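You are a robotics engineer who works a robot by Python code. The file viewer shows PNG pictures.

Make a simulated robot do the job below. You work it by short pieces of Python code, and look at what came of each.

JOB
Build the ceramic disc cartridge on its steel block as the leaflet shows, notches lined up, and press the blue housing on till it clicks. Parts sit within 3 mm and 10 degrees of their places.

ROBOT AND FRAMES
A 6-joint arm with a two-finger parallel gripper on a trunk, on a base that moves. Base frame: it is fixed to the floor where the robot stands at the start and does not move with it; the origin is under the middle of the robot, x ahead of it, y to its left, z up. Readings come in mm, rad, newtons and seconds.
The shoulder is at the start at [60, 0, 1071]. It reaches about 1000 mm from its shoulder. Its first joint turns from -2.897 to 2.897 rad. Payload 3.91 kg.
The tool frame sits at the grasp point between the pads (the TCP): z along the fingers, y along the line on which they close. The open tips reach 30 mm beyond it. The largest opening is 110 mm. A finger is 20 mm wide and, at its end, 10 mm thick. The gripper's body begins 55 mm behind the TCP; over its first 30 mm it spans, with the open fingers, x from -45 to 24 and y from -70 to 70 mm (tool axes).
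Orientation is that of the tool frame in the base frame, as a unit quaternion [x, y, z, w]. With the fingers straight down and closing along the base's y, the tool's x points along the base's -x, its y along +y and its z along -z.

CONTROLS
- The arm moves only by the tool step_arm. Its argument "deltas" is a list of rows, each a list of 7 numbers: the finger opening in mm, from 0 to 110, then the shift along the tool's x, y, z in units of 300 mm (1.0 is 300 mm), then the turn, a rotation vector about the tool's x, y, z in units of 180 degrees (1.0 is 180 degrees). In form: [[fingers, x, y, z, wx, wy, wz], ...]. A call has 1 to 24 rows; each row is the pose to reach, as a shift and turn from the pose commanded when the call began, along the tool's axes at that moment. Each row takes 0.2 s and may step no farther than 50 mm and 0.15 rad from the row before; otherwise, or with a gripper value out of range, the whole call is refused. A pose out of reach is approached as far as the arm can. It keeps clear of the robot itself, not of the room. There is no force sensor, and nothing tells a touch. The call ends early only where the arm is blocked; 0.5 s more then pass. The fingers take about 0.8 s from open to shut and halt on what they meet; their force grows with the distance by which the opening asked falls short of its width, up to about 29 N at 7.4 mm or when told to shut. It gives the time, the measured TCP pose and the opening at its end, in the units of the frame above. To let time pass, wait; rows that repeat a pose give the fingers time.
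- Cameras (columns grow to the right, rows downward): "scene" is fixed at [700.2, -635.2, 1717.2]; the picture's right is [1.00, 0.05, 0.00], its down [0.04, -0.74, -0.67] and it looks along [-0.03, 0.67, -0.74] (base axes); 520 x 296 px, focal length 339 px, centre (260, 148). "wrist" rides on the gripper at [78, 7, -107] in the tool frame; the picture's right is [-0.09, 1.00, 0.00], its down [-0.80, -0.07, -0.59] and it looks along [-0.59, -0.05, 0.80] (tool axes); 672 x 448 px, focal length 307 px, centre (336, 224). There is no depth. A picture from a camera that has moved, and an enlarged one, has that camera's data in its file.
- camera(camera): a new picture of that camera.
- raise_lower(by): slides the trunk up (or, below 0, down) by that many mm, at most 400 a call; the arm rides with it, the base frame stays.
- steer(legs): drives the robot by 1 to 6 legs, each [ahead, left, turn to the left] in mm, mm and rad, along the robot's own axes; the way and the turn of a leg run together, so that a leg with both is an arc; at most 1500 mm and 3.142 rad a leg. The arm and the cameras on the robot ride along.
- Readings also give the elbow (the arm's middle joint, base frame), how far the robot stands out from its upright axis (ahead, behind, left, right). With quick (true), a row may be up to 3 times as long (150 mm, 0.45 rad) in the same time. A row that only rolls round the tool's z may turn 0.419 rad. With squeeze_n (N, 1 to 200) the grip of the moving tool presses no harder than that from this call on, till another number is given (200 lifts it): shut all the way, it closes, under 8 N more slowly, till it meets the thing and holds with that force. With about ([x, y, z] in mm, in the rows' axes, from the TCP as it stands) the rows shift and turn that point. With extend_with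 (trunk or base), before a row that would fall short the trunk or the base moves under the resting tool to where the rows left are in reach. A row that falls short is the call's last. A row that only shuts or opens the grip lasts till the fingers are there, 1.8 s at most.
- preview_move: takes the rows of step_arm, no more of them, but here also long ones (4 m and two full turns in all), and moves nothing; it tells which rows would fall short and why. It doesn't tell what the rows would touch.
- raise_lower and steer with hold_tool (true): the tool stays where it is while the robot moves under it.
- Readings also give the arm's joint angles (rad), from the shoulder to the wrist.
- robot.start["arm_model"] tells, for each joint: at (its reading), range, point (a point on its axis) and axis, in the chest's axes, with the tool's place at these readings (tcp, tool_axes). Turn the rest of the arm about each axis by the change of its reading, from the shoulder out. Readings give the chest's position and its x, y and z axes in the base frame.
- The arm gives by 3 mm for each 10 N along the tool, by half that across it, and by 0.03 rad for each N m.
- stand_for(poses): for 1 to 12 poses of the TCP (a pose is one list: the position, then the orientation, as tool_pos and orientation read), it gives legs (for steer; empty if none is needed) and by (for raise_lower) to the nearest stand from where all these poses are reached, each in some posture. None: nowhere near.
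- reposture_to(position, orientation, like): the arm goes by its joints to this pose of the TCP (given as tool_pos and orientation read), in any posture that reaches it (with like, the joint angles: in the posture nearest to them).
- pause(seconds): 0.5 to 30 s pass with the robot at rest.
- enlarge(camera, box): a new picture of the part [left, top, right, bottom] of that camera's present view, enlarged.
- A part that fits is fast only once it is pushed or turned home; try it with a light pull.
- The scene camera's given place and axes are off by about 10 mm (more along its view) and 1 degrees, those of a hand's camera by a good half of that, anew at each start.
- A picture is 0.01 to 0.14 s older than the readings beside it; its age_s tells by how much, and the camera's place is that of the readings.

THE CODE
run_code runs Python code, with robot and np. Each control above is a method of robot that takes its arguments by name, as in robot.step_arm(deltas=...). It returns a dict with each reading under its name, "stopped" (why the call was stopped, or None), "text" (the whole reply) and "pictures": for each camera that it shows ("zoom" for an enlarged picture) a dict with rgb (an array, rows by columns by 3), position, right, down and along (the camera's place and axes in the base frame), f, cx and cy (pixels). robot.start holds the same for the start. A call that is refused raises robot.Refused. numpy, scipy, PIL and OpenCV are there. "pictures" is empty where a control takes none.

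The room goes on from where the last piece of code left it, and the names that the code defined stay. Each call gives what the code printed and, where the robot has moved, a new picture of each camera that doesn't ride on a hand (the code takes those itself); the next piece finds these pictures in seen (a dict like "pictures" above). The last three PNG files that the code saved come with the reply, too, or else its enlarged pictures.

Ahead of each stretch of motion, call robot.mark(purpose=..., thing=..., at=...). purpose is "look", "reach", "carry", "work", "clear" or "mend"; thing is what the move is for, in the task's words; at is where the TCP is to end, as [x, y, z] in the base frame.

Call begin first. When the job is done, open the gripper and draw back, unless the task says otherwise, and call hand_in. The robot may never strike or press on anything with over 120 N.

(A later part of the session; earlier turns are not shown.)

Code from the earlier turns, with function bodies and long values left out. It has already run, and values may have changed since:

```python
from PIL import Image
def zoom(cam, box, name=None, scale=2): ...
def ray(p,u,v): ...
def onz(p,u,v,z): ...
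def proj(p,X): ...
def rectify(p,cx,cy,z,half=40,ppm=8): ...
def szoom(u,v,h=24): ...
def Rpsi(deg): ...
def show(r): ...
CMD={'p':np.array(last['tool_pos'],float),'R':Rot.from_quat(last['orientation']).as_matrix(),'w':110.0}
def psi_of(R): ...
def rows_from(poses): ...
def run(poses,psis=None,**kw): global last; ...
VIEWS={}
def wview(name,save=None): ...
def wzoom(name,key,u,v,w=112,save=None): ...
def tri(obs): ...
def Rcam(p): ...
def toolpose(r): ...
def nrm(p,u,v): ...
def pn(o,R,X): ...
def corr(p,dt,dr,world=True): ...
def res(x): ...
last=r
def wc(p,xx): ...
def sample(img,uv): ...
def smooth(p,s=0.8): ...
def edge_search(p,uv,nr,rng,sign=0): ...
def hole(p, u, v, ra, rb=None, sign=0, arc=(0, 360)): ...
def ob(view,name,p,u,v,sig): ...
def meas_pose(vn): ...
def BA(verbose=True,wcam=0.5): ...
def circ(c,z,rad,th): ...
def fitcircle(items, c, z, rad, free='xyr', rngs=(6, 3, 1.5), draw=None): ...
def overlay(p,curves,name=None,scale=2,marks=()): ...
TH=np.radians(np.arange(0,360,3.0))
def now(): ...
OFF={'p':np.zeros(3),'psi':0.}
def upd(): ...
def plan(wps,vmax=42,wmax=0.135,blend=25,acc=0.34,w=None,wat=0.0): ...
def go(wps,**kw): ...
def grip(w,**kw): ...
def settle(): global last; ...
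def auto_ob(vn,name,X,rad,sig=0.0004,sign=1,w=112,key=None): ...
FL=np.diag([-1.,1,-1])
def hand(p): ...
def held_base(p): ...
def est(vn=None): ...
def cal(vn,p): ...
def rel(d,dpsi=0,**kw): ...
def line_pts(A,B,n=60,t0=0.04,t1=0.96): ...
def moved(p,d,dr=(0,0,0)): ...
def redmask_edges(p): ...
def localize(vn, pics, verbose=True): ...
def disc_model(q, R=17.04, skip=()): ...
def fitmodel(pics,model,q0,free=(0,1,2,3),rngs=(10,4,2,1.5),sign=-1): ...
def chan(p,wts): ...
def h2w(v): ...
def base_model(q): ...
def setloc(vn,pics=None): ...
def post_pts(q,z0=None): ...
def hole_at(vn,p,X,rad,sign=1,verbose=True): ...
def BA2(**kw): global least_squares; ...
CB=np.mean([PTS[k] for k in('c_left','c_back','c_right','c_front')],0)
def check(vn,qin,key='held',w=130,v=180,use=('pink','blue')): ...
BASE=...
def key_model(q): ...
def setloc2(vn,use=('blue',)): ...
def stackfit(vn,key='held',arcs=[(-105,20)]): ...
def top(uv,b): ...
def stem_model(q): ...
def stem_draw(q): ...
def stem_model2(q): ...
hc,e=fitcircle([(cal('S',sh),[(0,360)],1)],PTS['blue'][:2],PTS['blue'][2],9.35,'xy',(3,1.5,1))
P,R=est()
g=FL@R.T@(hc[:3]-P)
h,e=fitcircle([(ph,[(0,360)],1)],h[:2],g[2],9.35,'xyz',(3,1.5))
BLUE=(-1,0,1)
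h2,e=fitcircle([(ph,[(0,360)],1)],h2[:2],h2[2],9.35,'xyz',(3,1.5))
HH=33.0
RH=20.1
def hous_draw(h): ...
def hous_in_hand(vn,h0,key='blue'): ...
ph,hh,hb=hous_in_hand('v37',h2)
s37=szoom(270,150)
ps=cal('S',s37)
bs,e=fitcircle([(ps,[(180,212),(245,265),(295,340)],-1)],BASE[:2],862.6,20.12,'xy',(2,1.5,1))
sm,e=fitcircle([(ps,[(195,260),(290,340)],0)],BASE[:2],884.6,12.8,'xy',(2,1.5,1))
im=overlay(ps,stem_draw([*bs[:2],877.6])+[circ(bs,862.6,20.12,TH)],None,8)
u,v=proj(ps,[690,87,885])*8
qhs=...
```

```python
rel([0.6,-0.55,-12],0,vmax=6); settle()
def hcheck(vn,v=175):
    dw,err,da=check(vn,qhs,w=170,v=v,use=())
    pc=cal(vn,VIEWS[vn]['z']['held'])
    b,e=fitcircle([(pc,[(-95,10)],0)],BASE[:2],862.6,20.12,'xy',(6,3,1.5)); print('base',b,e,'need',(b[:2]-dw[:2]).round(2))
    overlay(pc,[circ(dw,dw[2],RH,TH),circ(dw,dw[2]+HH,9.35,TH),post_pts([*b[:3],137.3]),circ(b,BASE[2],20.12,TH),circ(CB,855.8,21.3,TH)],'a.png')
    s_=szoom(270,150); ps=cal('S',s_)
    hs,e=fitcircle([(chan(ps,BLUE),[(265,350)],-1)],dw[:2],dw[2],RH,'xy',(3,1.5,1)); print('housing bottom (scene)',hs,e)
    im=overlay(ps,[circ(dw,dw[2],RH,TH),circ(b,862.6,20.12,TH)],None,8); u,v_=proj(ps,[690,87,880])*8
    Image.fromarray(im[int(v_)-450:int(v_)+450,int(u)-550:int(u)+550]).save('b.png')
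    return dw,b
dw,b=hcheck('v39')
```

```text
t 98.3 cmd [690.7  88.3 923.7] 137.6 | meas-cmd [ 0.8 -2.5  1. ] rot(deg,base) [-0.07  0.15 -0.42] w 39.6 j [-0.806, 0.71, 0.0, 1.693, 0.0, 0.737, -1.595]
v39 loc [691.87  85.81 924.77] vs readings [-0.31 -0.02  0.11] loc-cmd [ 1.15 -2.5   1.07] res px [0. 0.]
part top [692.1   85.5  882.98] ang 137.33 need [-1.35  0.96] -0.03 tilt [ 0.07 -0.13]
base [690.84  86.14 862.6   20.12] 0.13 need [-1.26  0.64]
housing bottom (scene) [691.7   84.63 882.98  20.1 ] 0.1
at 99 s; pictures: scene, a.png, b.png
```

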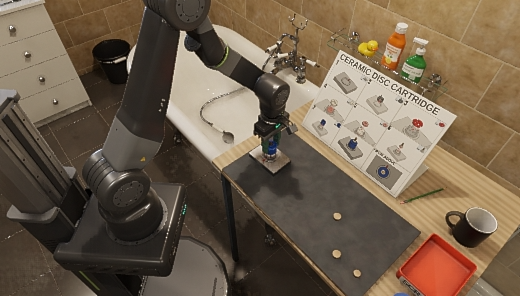

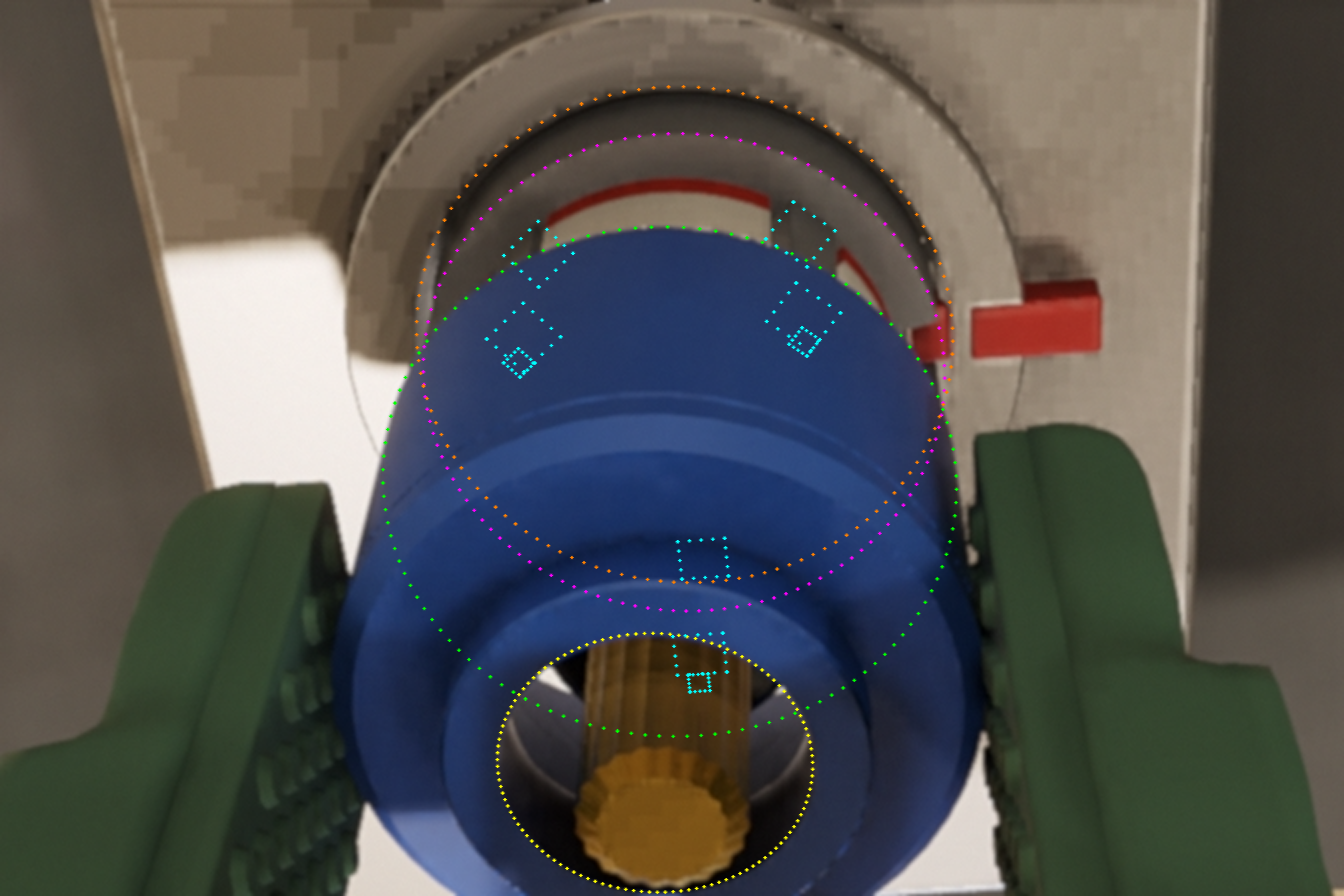

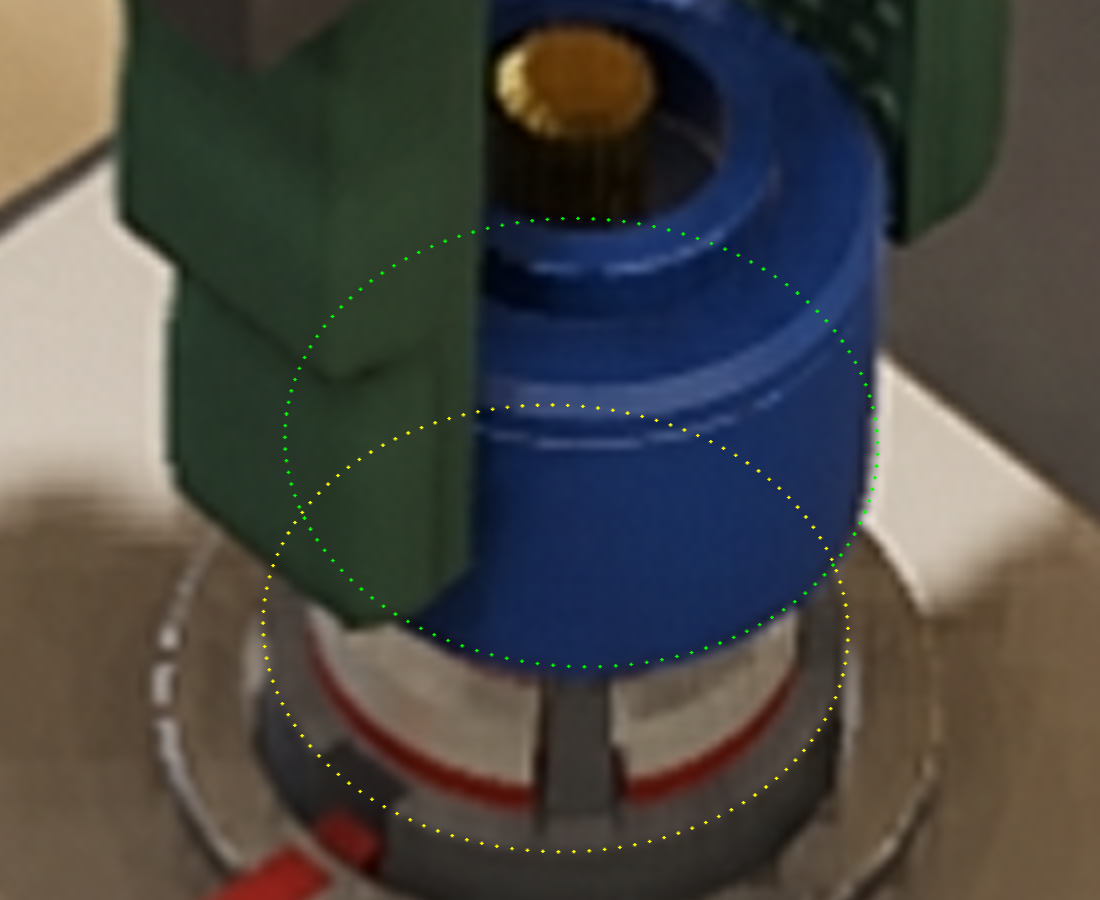

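```python
here=CMD['p']+OFF['p']; a_=CMD['psi']+OFF['psi']
go([(here+np.array([-0.7,0.55,-1.5]),a_),(here+np.array([-0.7,0.55,-9]),a_)],vmax=3.5,blend=1); settle()
dw,b=hcheck('v40',v=182)
hous_in_hand('v40',hh,'held');
```

```text
t 100.1 cmd [690.   88.9 914.7] 137.6 | meas-cmd [ 0.4 -1.3 -0.2] rot(deg,base) [ 0.    0.   -0.42] w 39.6 j [-0.812, 0.73, 0.0, 1.696, 0.0, 0.714, -1.59]
v40 loc [690.41  87.31 914.81] vs readings [-0.31 -0.68 -0.07] loc-cmd [ 0.4  -1.56  0.11] res px [ 0. -0.]
part top [690.66  87.1  873.02] ang 137.37 need [ 0.09 -0.64] -0.07 tilt [0.08 0.01]
base [690.65  86.99 862.6   20.12] 0.17 need [-0.01 -0.11]
housing bottom (scene) [690.55  86.6  873.02  20.1 ] 0.11
housing top [-0.14  0.16 -8.82  9.35] 0.32 bottom [-2.700e-01  2.000e-02 -4.182e+01  2.010e+01] 0.17
at 101 s; pictures: scene, a.png, b.png
```

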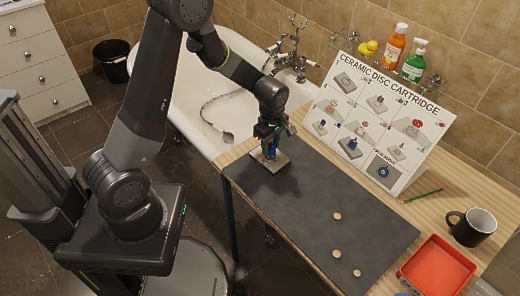

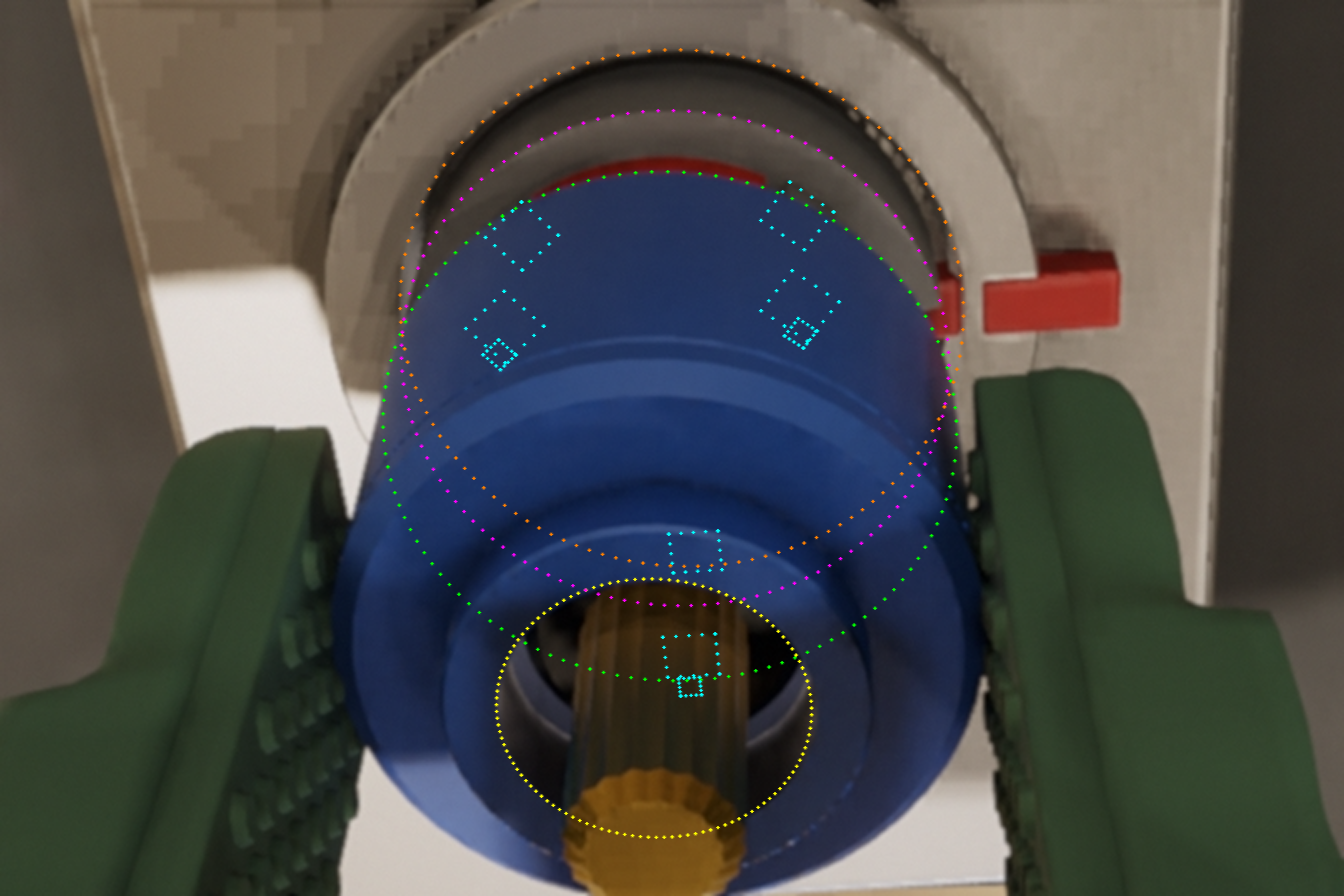

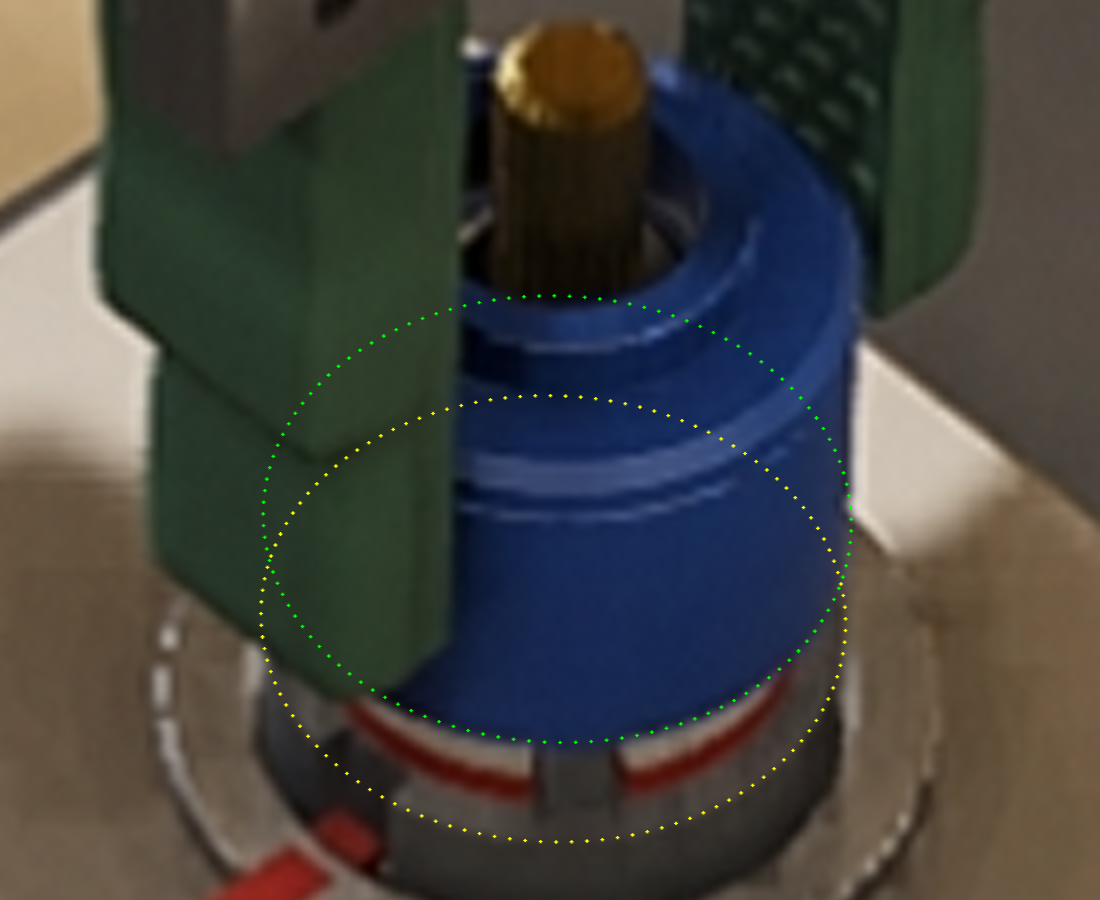

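```python
rel([0.05,-0.2,-10.2],0,vmax=3.5); settle()
dw,b=hcheck('v41',v=188)
hous_in_hand('v41',hh,'held'); print(last['tool_pos'],CMD['p'])
```

```text
t 101.8 cmd [690.1  88.7 904.5] 137.6 | meas-cmd [ 0.2 -2.4  0.9] rot(deg,base) [ 0.    0.   -0.42] w 39.6 j [-0.812, 0.747, 0.0, 1.703, 0.0, 0.689, -1.592]
v41 loc [690.3   86.08 906.16] vs readings [ 0.05 -0.67 -0.23] loc-cmd [ 0.24 -2.58  1.66] res px [ 0. -0.]
part top [690.52  85.86 864.37] ang 137.31 need [0.23 0.6 ] -0.01 tilt [ 0.04 -0.02]
base [690.05  86.47 862.6   20.12] 0.26 need [-0.47  0.61]
housing bottom (scene) [690.04  85.23 864.37  20.1 ] 0.08
housing top [-0.34  0.17 -8.62  9.35] 0.35 bottom [ -0.33   0.06 -41.62  20.1 ] 0.13
[690.2, 86.2, 905.4] [690.0645687   88.66193215 904.5       ]
at 102 s; pictures: scene, a.png, b.png
```

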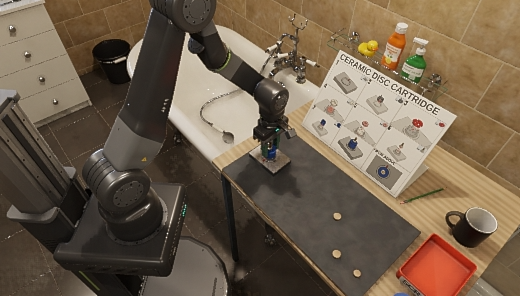

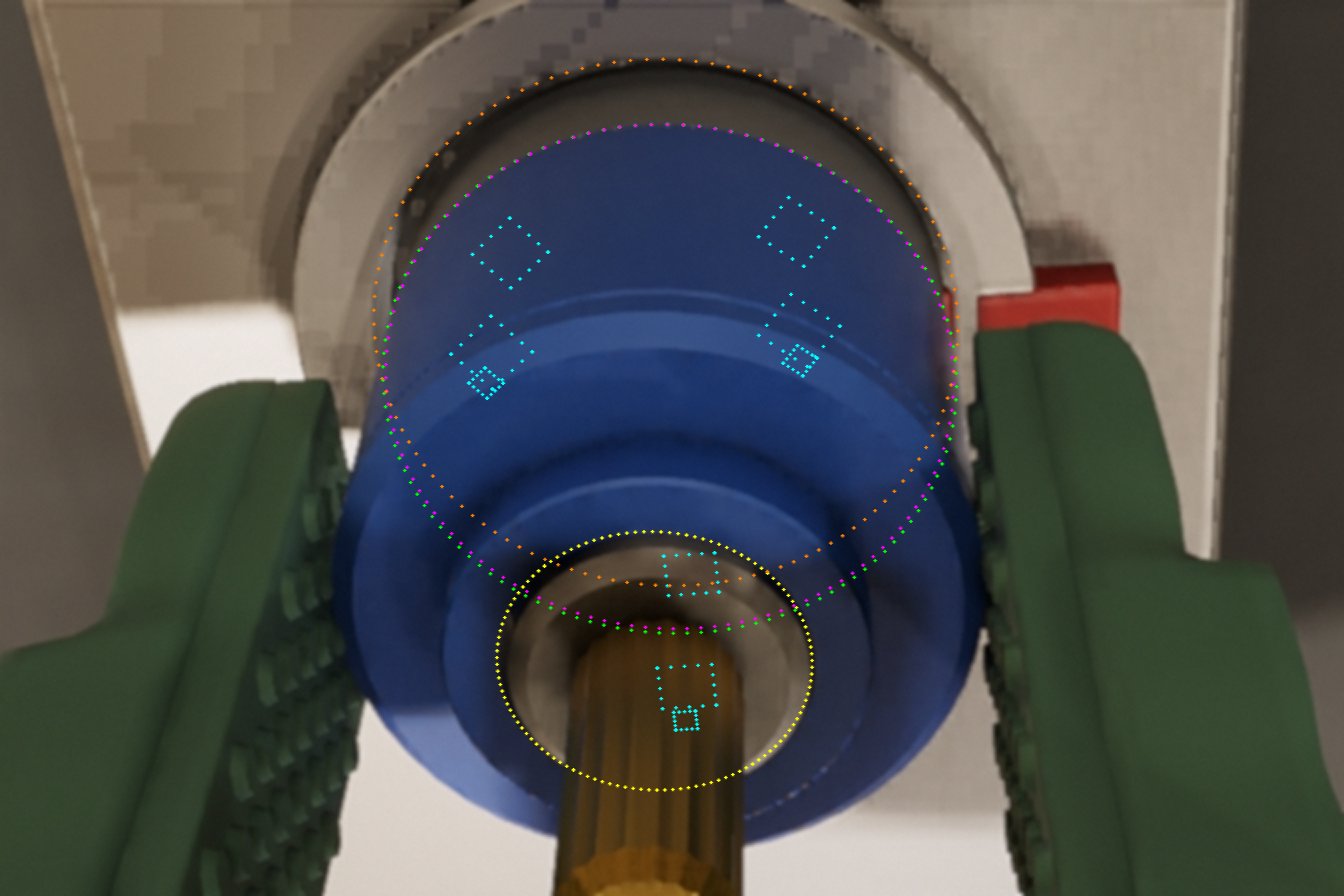

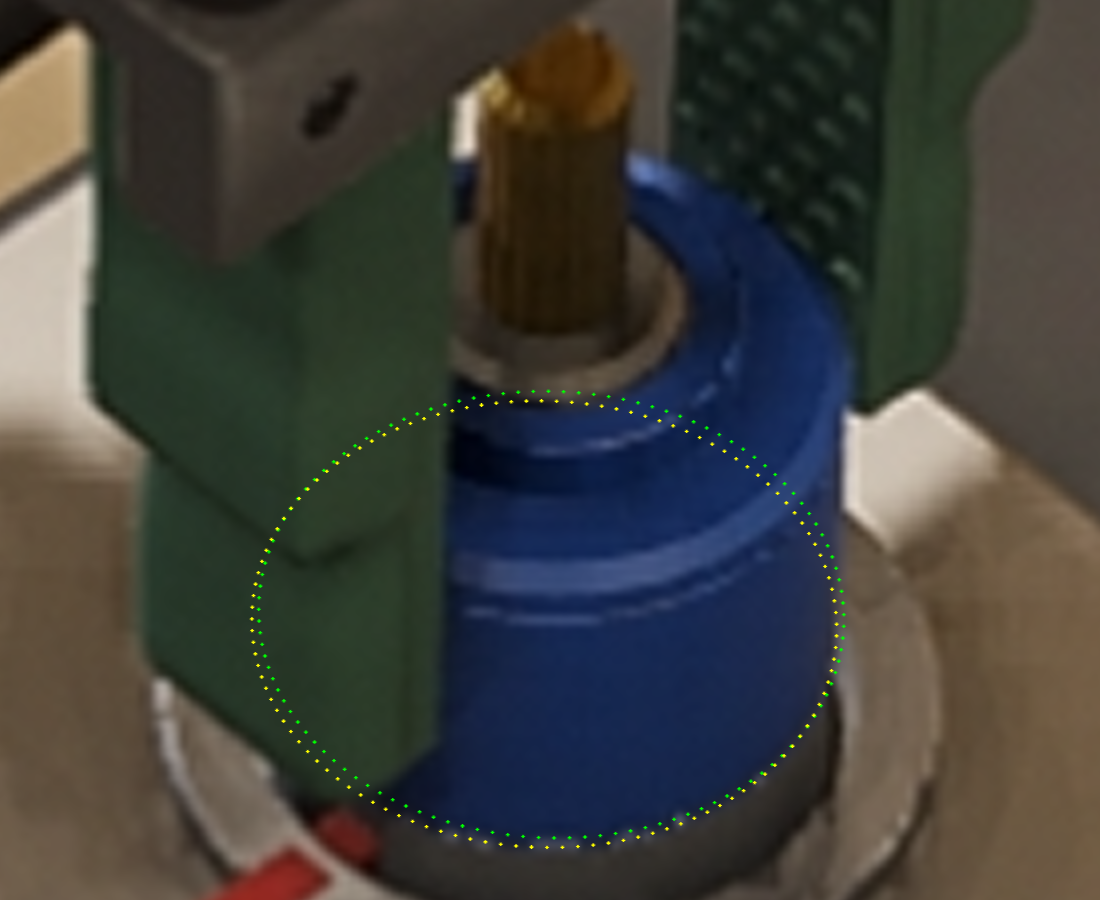

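```python
P_seat=CMD['p'].copy()
robot.mark(purpose="work", thing="press the blue housing on till it clicks", at=[690.3,86.2,904])
rel([0.1,0.2,-10],0,vmax=3); settle()
dw,b=hcheck('v42',v=188)
hous_in_hand('v42',hh,'held'); print(last['tool_pos'],CMD['p'])
```

```text
t 103.8 cmd [690.2  88.9 894.5] 137.6 | meas-cmd [ 0.4 -3.3  9.1] rot(deg,base) [ 0.    0.   -0.27] w 39.7 j [-0.812, 0.756, 0.0, 1.7, -0.002, 0.686, -1.592]
v42 loc [690.48  86.46 903.09] vs readings [ 0.68 -0.49 -0.45] loc-cmd [ 0.31 -2.4   8.59] res px [-0. -0.]
part top [690.69  86.21 861.3 ] ang 137.33 need [0.06 0.25] -0.03 tilt [ 0.03 -0.05]
base [690.34  86.54 862.6   20.12] 0.18 need [-0.35  0.33]
housing bottom (scene) [690.2   87.66 861.3   20.1 ] 0.08
housing top [ 0.23 -0.11 -7.45  9.35] 0.39 bottom [  0.14   0.06 -40.45  20.1 ] 0.2
[690.6, 85.6, 903.4] [690.1645687   88.86193215 894.5       ]
at 104 s; pictures: scene, a.png, b.png
```

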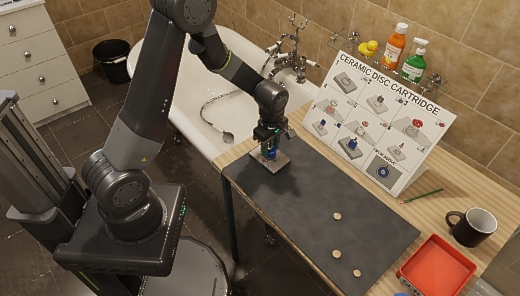

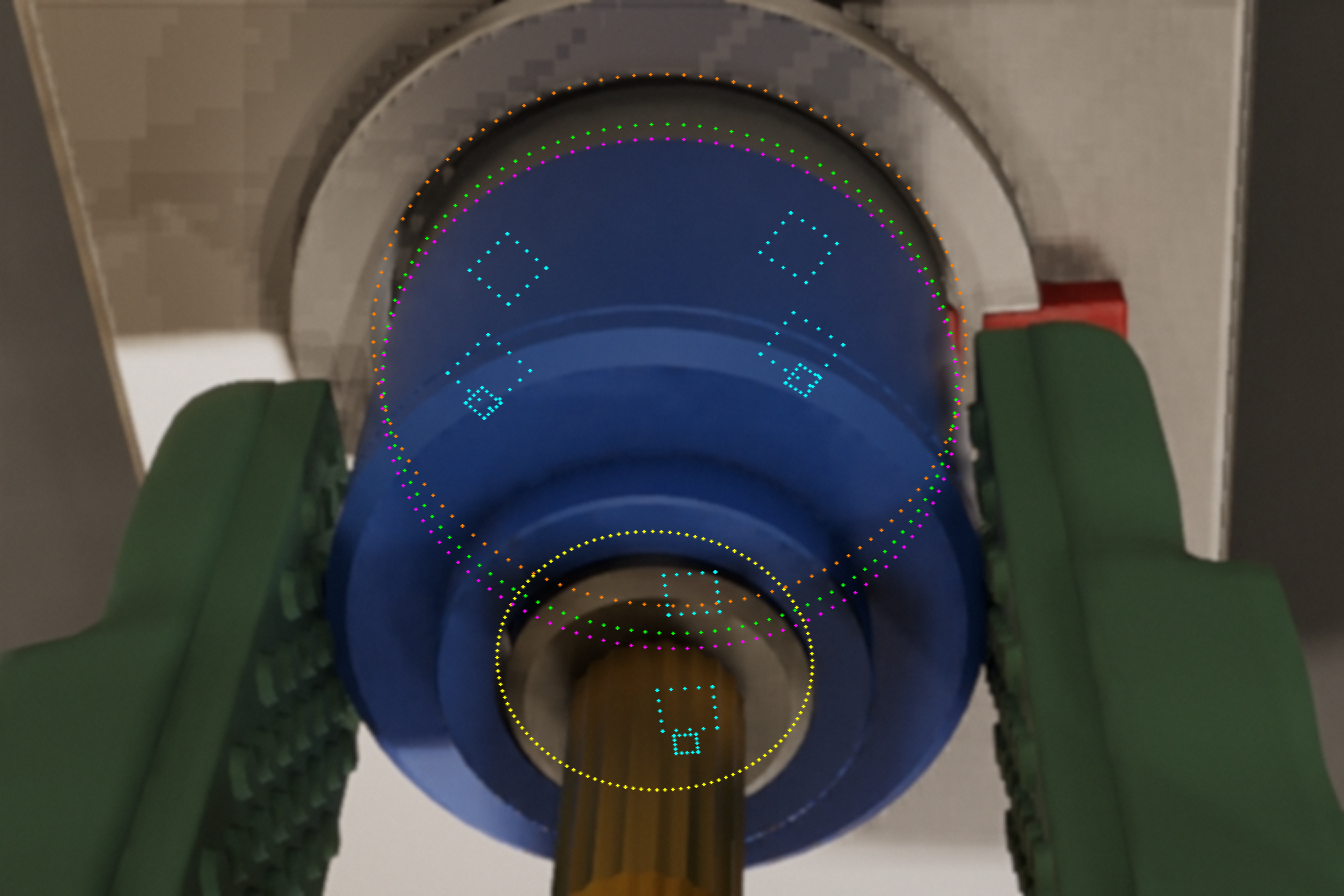

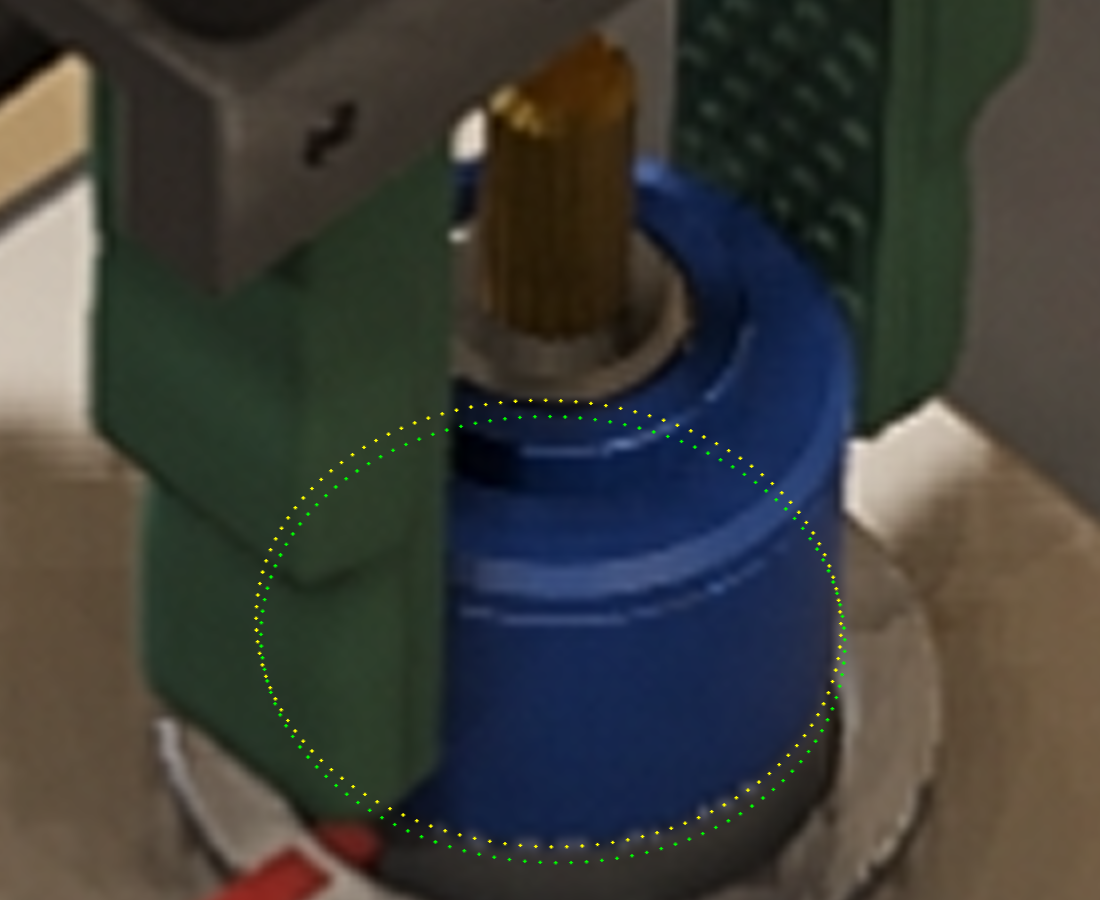

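```python
a=zoom("scene",[258,146,283,167],'b.png')
wzoom('v42','seam',322,152,90,'a.png');
```

```text
at 104 s; pictures: b.png, a.png
```

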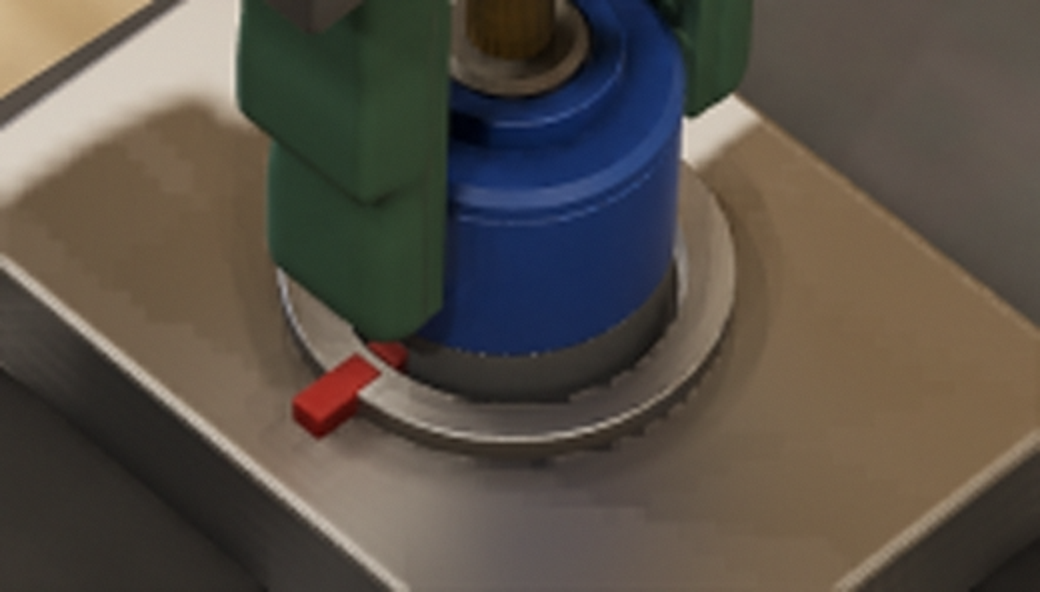

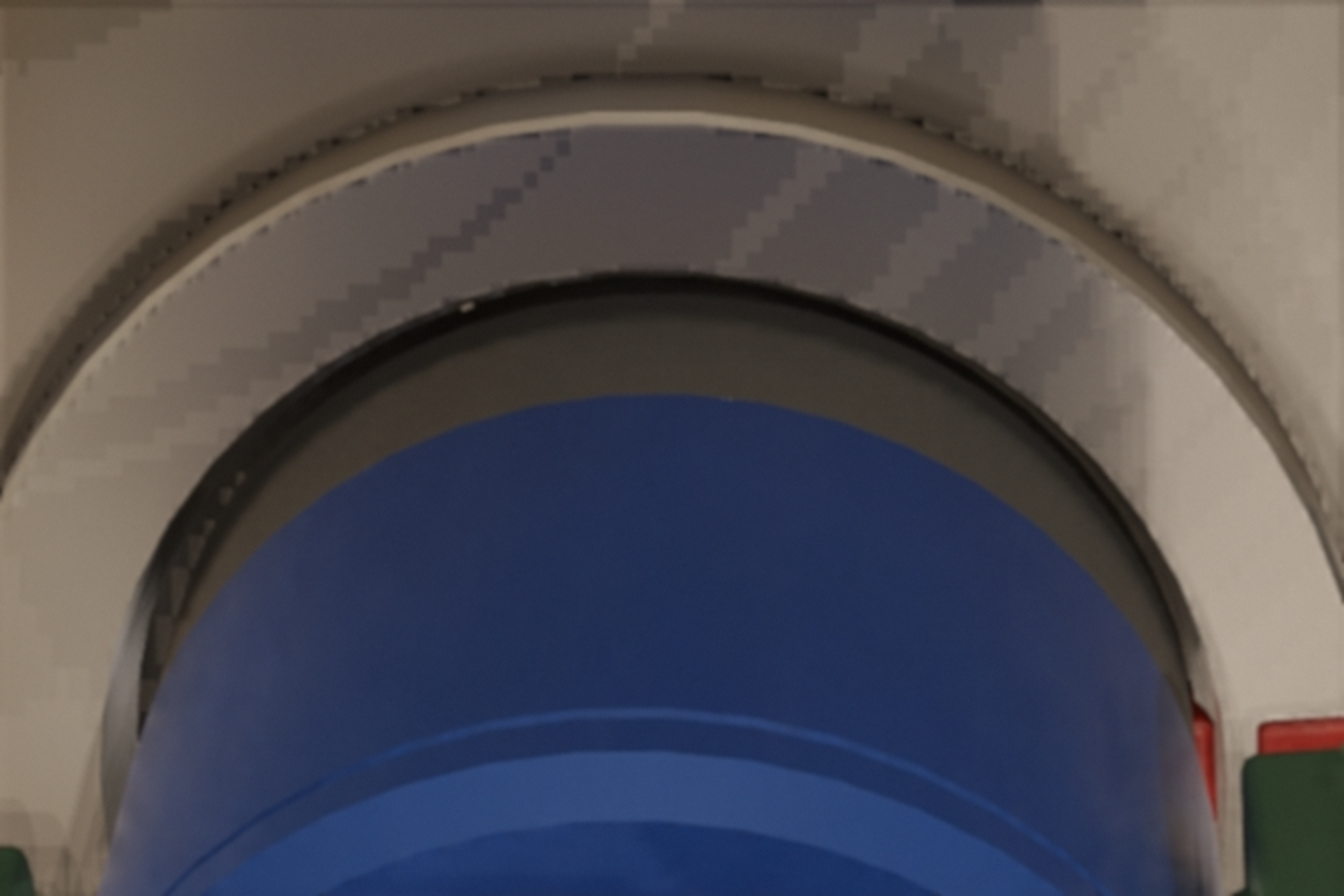

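```python
robot.mark(purpose="work", thing="light pull on the blue housing", at=[690.4,86.3,906])
rel([0,0,11.2],0,vmax=4); settle()
dw,b=hcheck('v43',v=188)
ph,h43,b43=hous_in_hand('v43',[0,0,-7],'held'); print(last['tool_pos'],CMD['p'])
a=zoom("scene",[258,146,283,167],'b.png')
wzoom('v43','seam',322,152,90,'c.png');
```

```text
t 105.8 cmd [690.2  88.9 905.7] 137.6 | meas-cmd [ 2.8 -2.4 -0.2] rot(deg,base) [-0.07  0.15 -0.42] w 39.6 j [-0.81, 0.749, 0.0, 1.698, 0.0, 0.695, -1.592]
v43 loc [690.04  87.83 906.71] vs readings [-1.59  0.9   0.93] loc-cmd [-0.12 -1.04  1.01] res px [0. 0.]
part top [690.26  87.6  864.92] ang 137.28 need [ 0.49 -1.14] 0.02 tilt [ 0.04 -0.02]
base [691.53  85.61 862.6   20.12] 0.45 need [ 1.27 -1.99]
housing bottom (scene) [691.08  87.68 864.92  20.1 ] 0.07
housing top [-0.27  0.01 -6.56  9.35] 0.29 bottom [ -0.19   0.11 -39.56  20.1 ] 0.14
[692.7, 86.3, 905.7] [690.1645687   88.86193215 905.7       ]
at 106 s; pictures: scene, a.png, b.png, c.png
```

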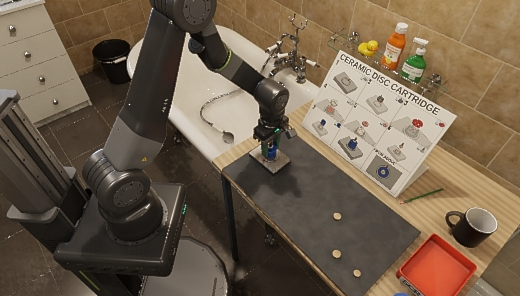

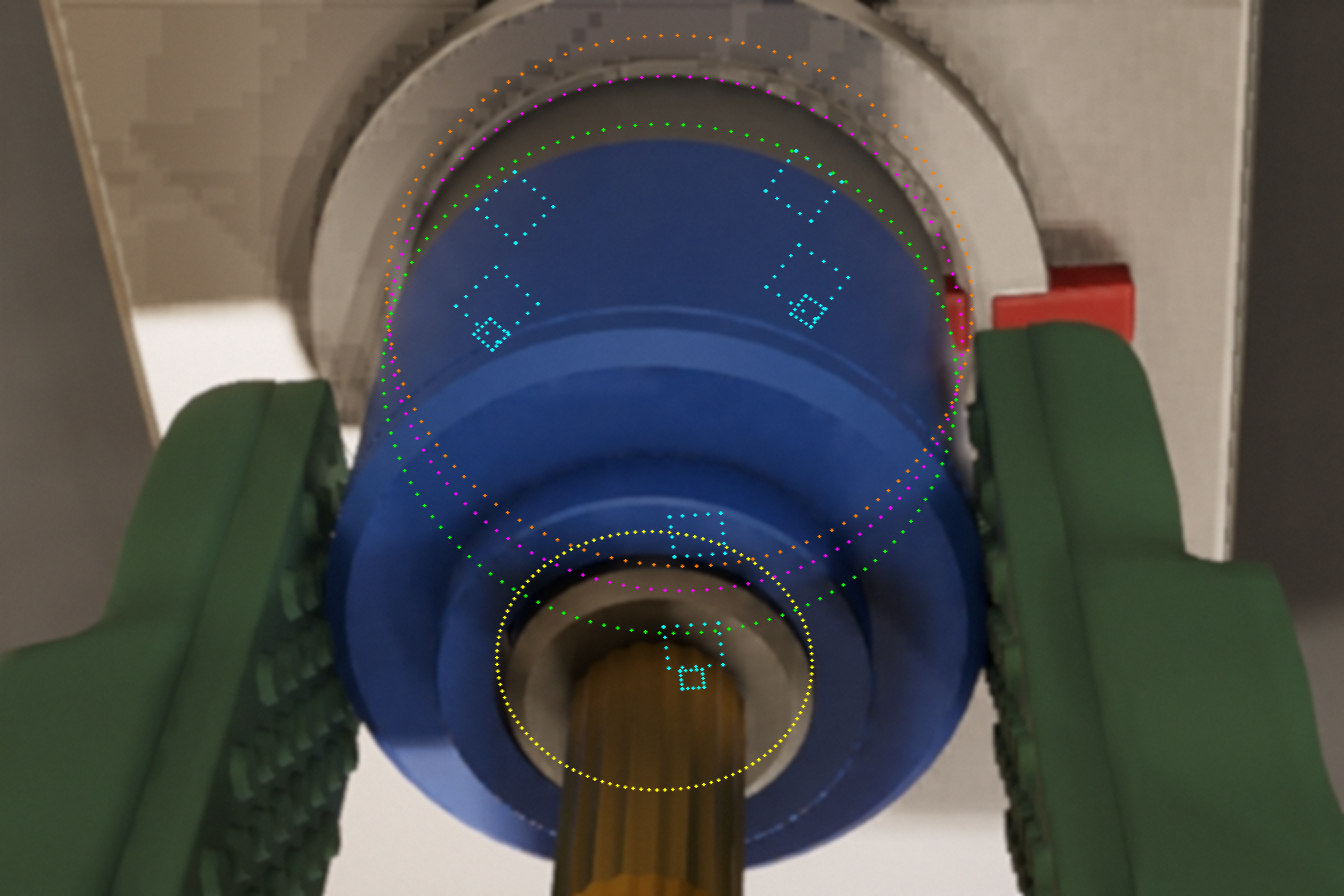

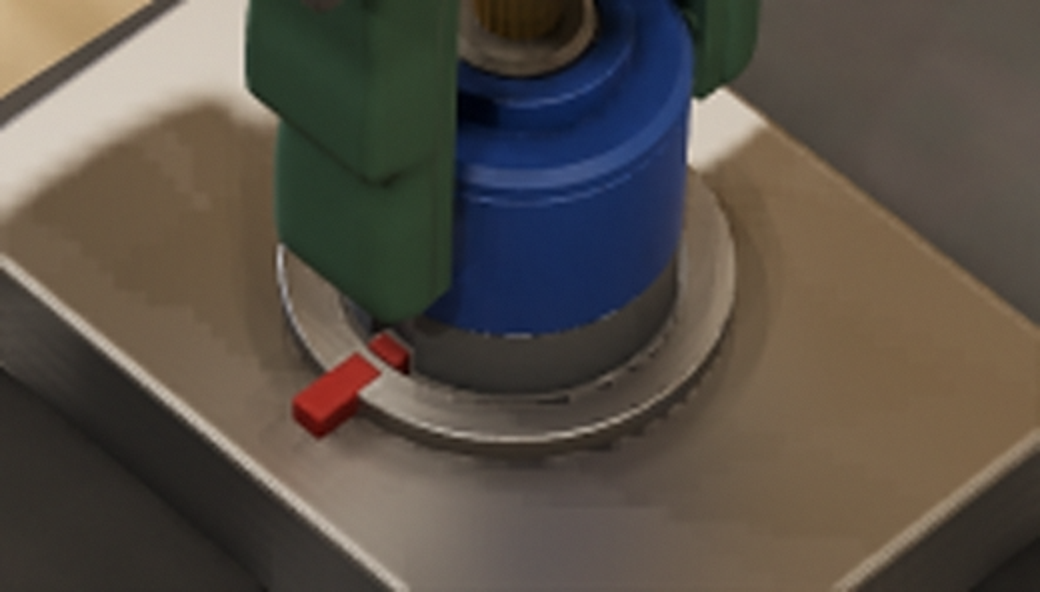

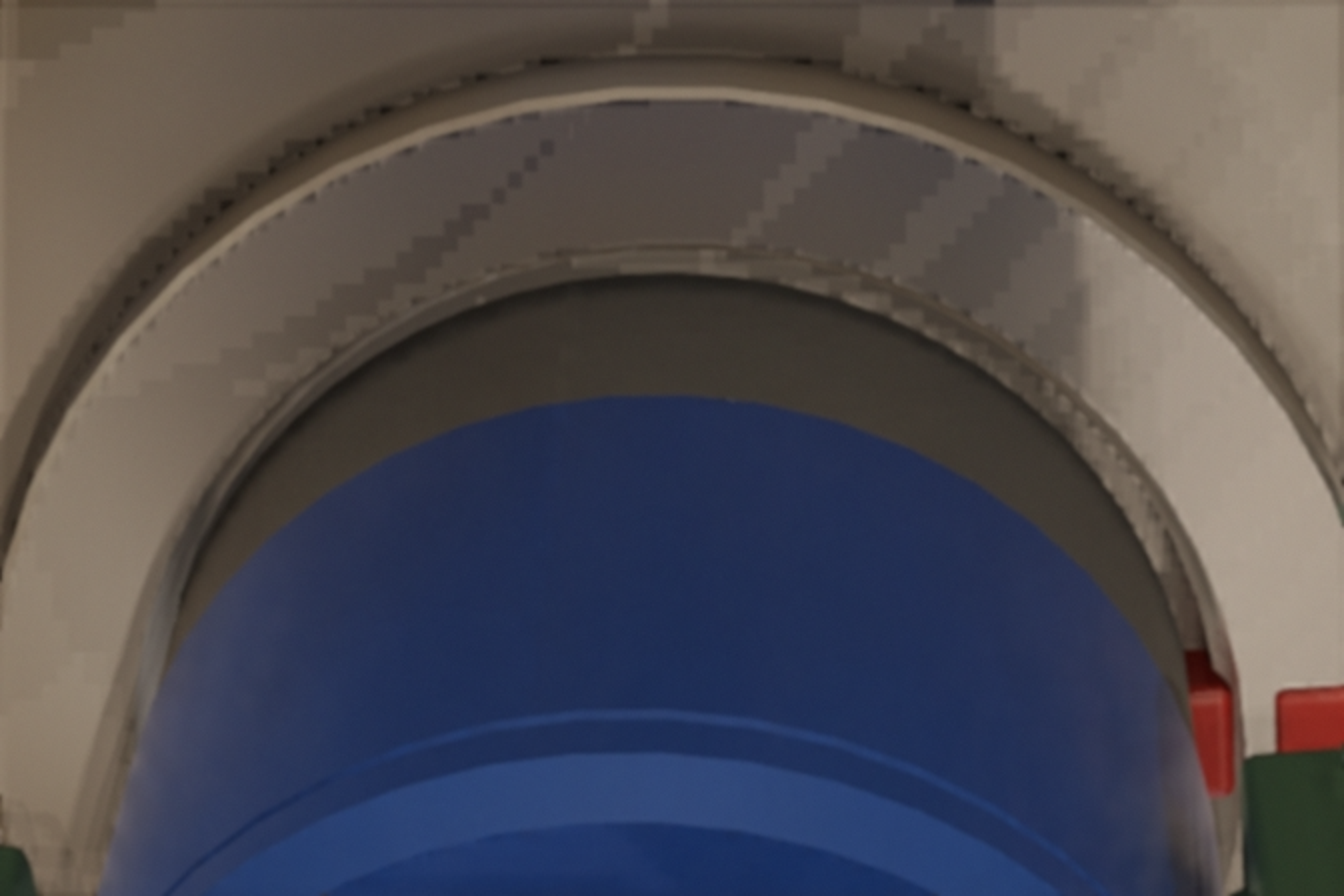

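```python
robot.mark(purpose="carry", thing="finished cartridge back down in the block's ring", at=[690.5,86.3,902.5])
rel([-0.1,-0.25,-4.0],0,vmax=2.5); settle()
dw,b=hcheck('v44',v=188); print(last['tool_pos'],CMD['p'])
a=zoom("scene",[258,146,283,167],'b.png')
wzoom('v44','seam',322,152,90,'c.png');
```

```text
t 107.2 cmd [690.1  88.6 901.7] 137.6 | meas-cmd [ 0.7 -2.8  1.3] rot(deg,base) [ 0.    0.   -0.42] w 39.6 j [-0.812, 0.752, 0.0, 1.705, -0.002, 0.682, -1.59]
skip key 0.95
v44 loc [690.34  86.75 902.69] vs readings [0. 0. 0.] loc-cmd [ 0.27 -1.86  0.99] res px []
part top [690.67  86.44 860.9 ] ang 137.37 need [0.08 0.02] -0.07 tilt [ 0.2  -0.13]
base [690.38  86.68 862.6   20.12] 0.19 need [-0.29  0.24]
housing bottom (scene) [690.29  88.02 860.9   20.1 ] 0.09
[690.8, 85.7, 903.0] [690.0645687   88.61193215 901.7       ]
at 108 s; pictures: scene, a.png, b.png, c.png
```

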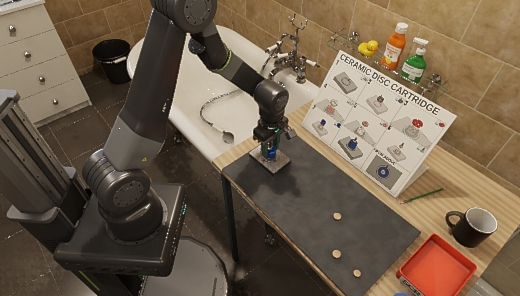

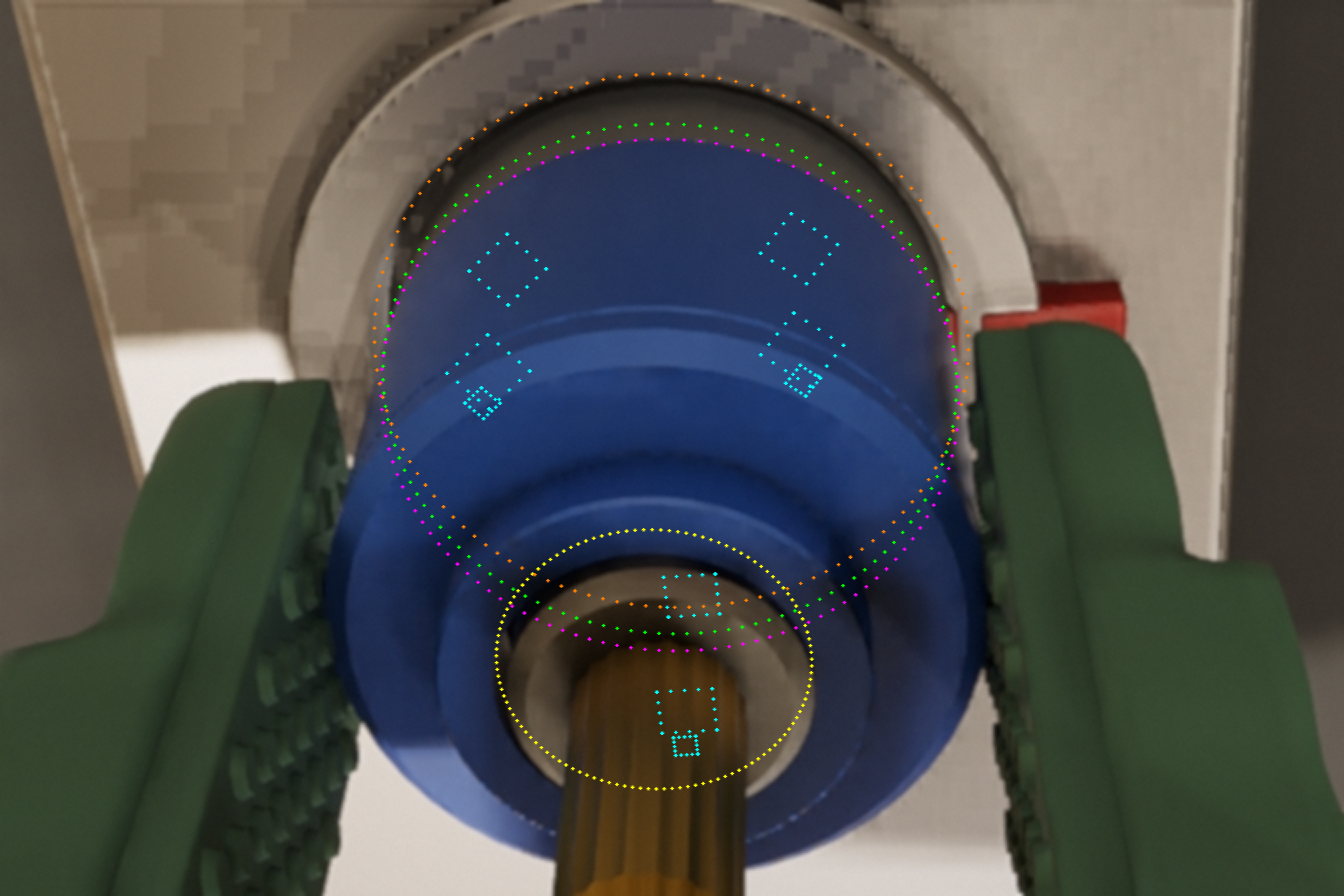

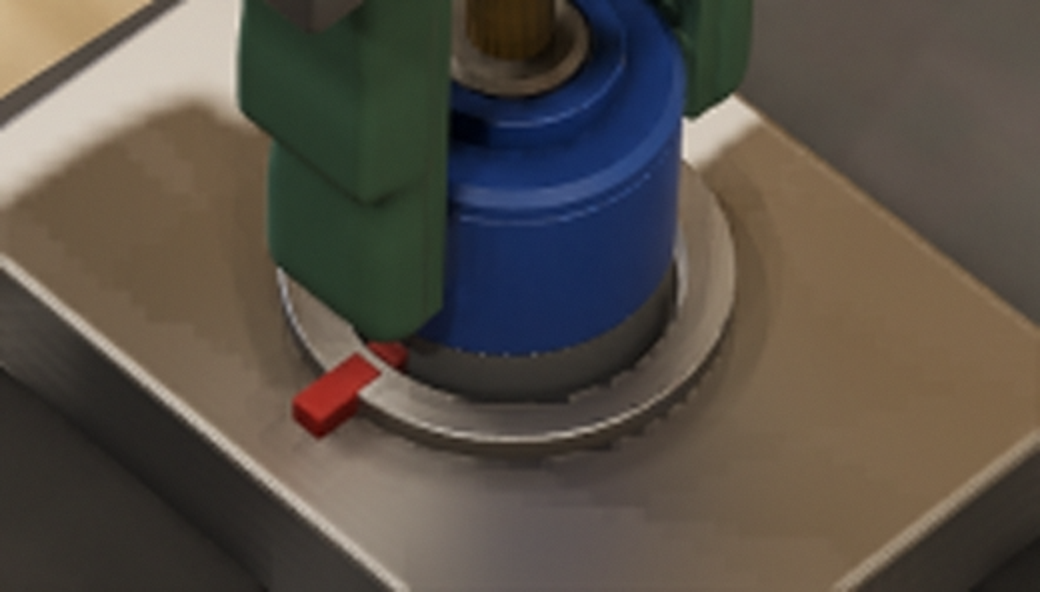

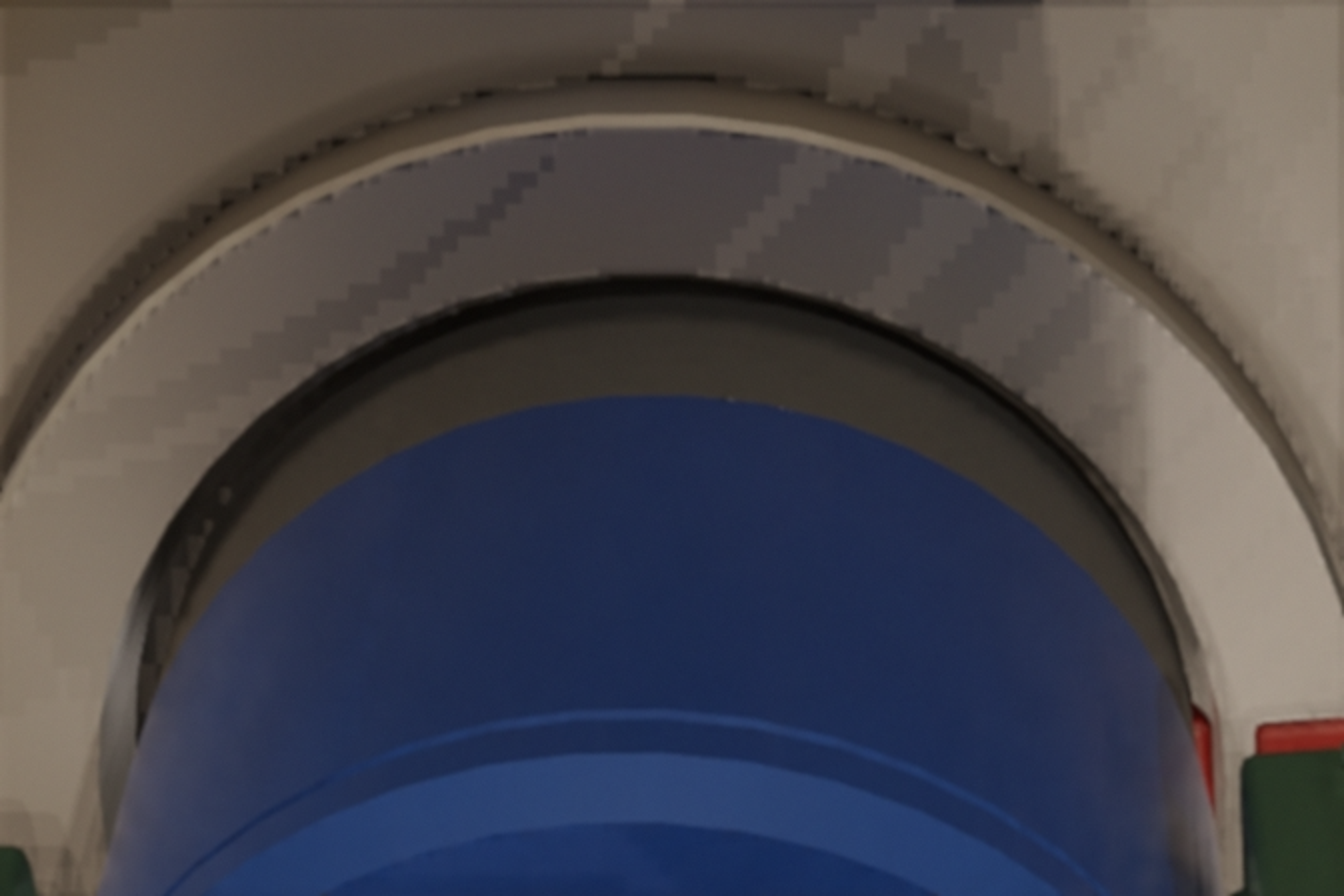

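```python
robot.mark(purpose="clear", thing="finished cartridge", at=[640,75,1040])
grip(70)
if last['width']>60:
    here=CMD['p']+OFF['p']
    go([([here[0],here[1],1000],137.3),([640,75,1040],137.3)],blend=30,vmax=36)
    settle()
    a=zoom("scene",[245,128,300,176],'b.png')
    p=wview('v45'); u,v=proj(cal('v45',p),[690.6,86.4,880]); wzoom('v45','fin',u,v,130,'a.png')
    ps=cal('S',szoom(270,150))
    print('housing top',fitcircle([(chan(ps,BLUE),[(190,350)],1)],(690.4,86.5),895.6,9.35,'xy',(2,1.5,1)),'block centre',CB.round(1))
    Image.fromarray(robot.camera(camera="scene")['pictures']['scene']['rgb']).resize((1040,592),Image.BICUBIC).save('c.png')
```

```text
t 108.5 cmd [690.1  88.6 901.7] 137.6 | meas-cmd [ 1.1 -0.9  1.8] rot(deg,base) [-0.11  0.04 -0.42] w 69.8 j [-0.812, 0.756, 0.0, 1.7, -0.002, 0.686, -1.588]
t 110.5 cmd [ 640.2   75.  1038.4] 137.6 | meas-cmd [ 0.2 -3.1  2.3] rot(deg,base) [ 0.    0.   -0.44] w 69.8 j [-0.878, 0.41, 0.0, 1.744, -0.002, 0.988, -1.524]
housing top (array([690.26,  86.74, 895.6 ,   9.35]), 0.11) block centre [690.8  86.3 851.1]
at 111 s; pictures: scene, b.png, a.png, c.png
```

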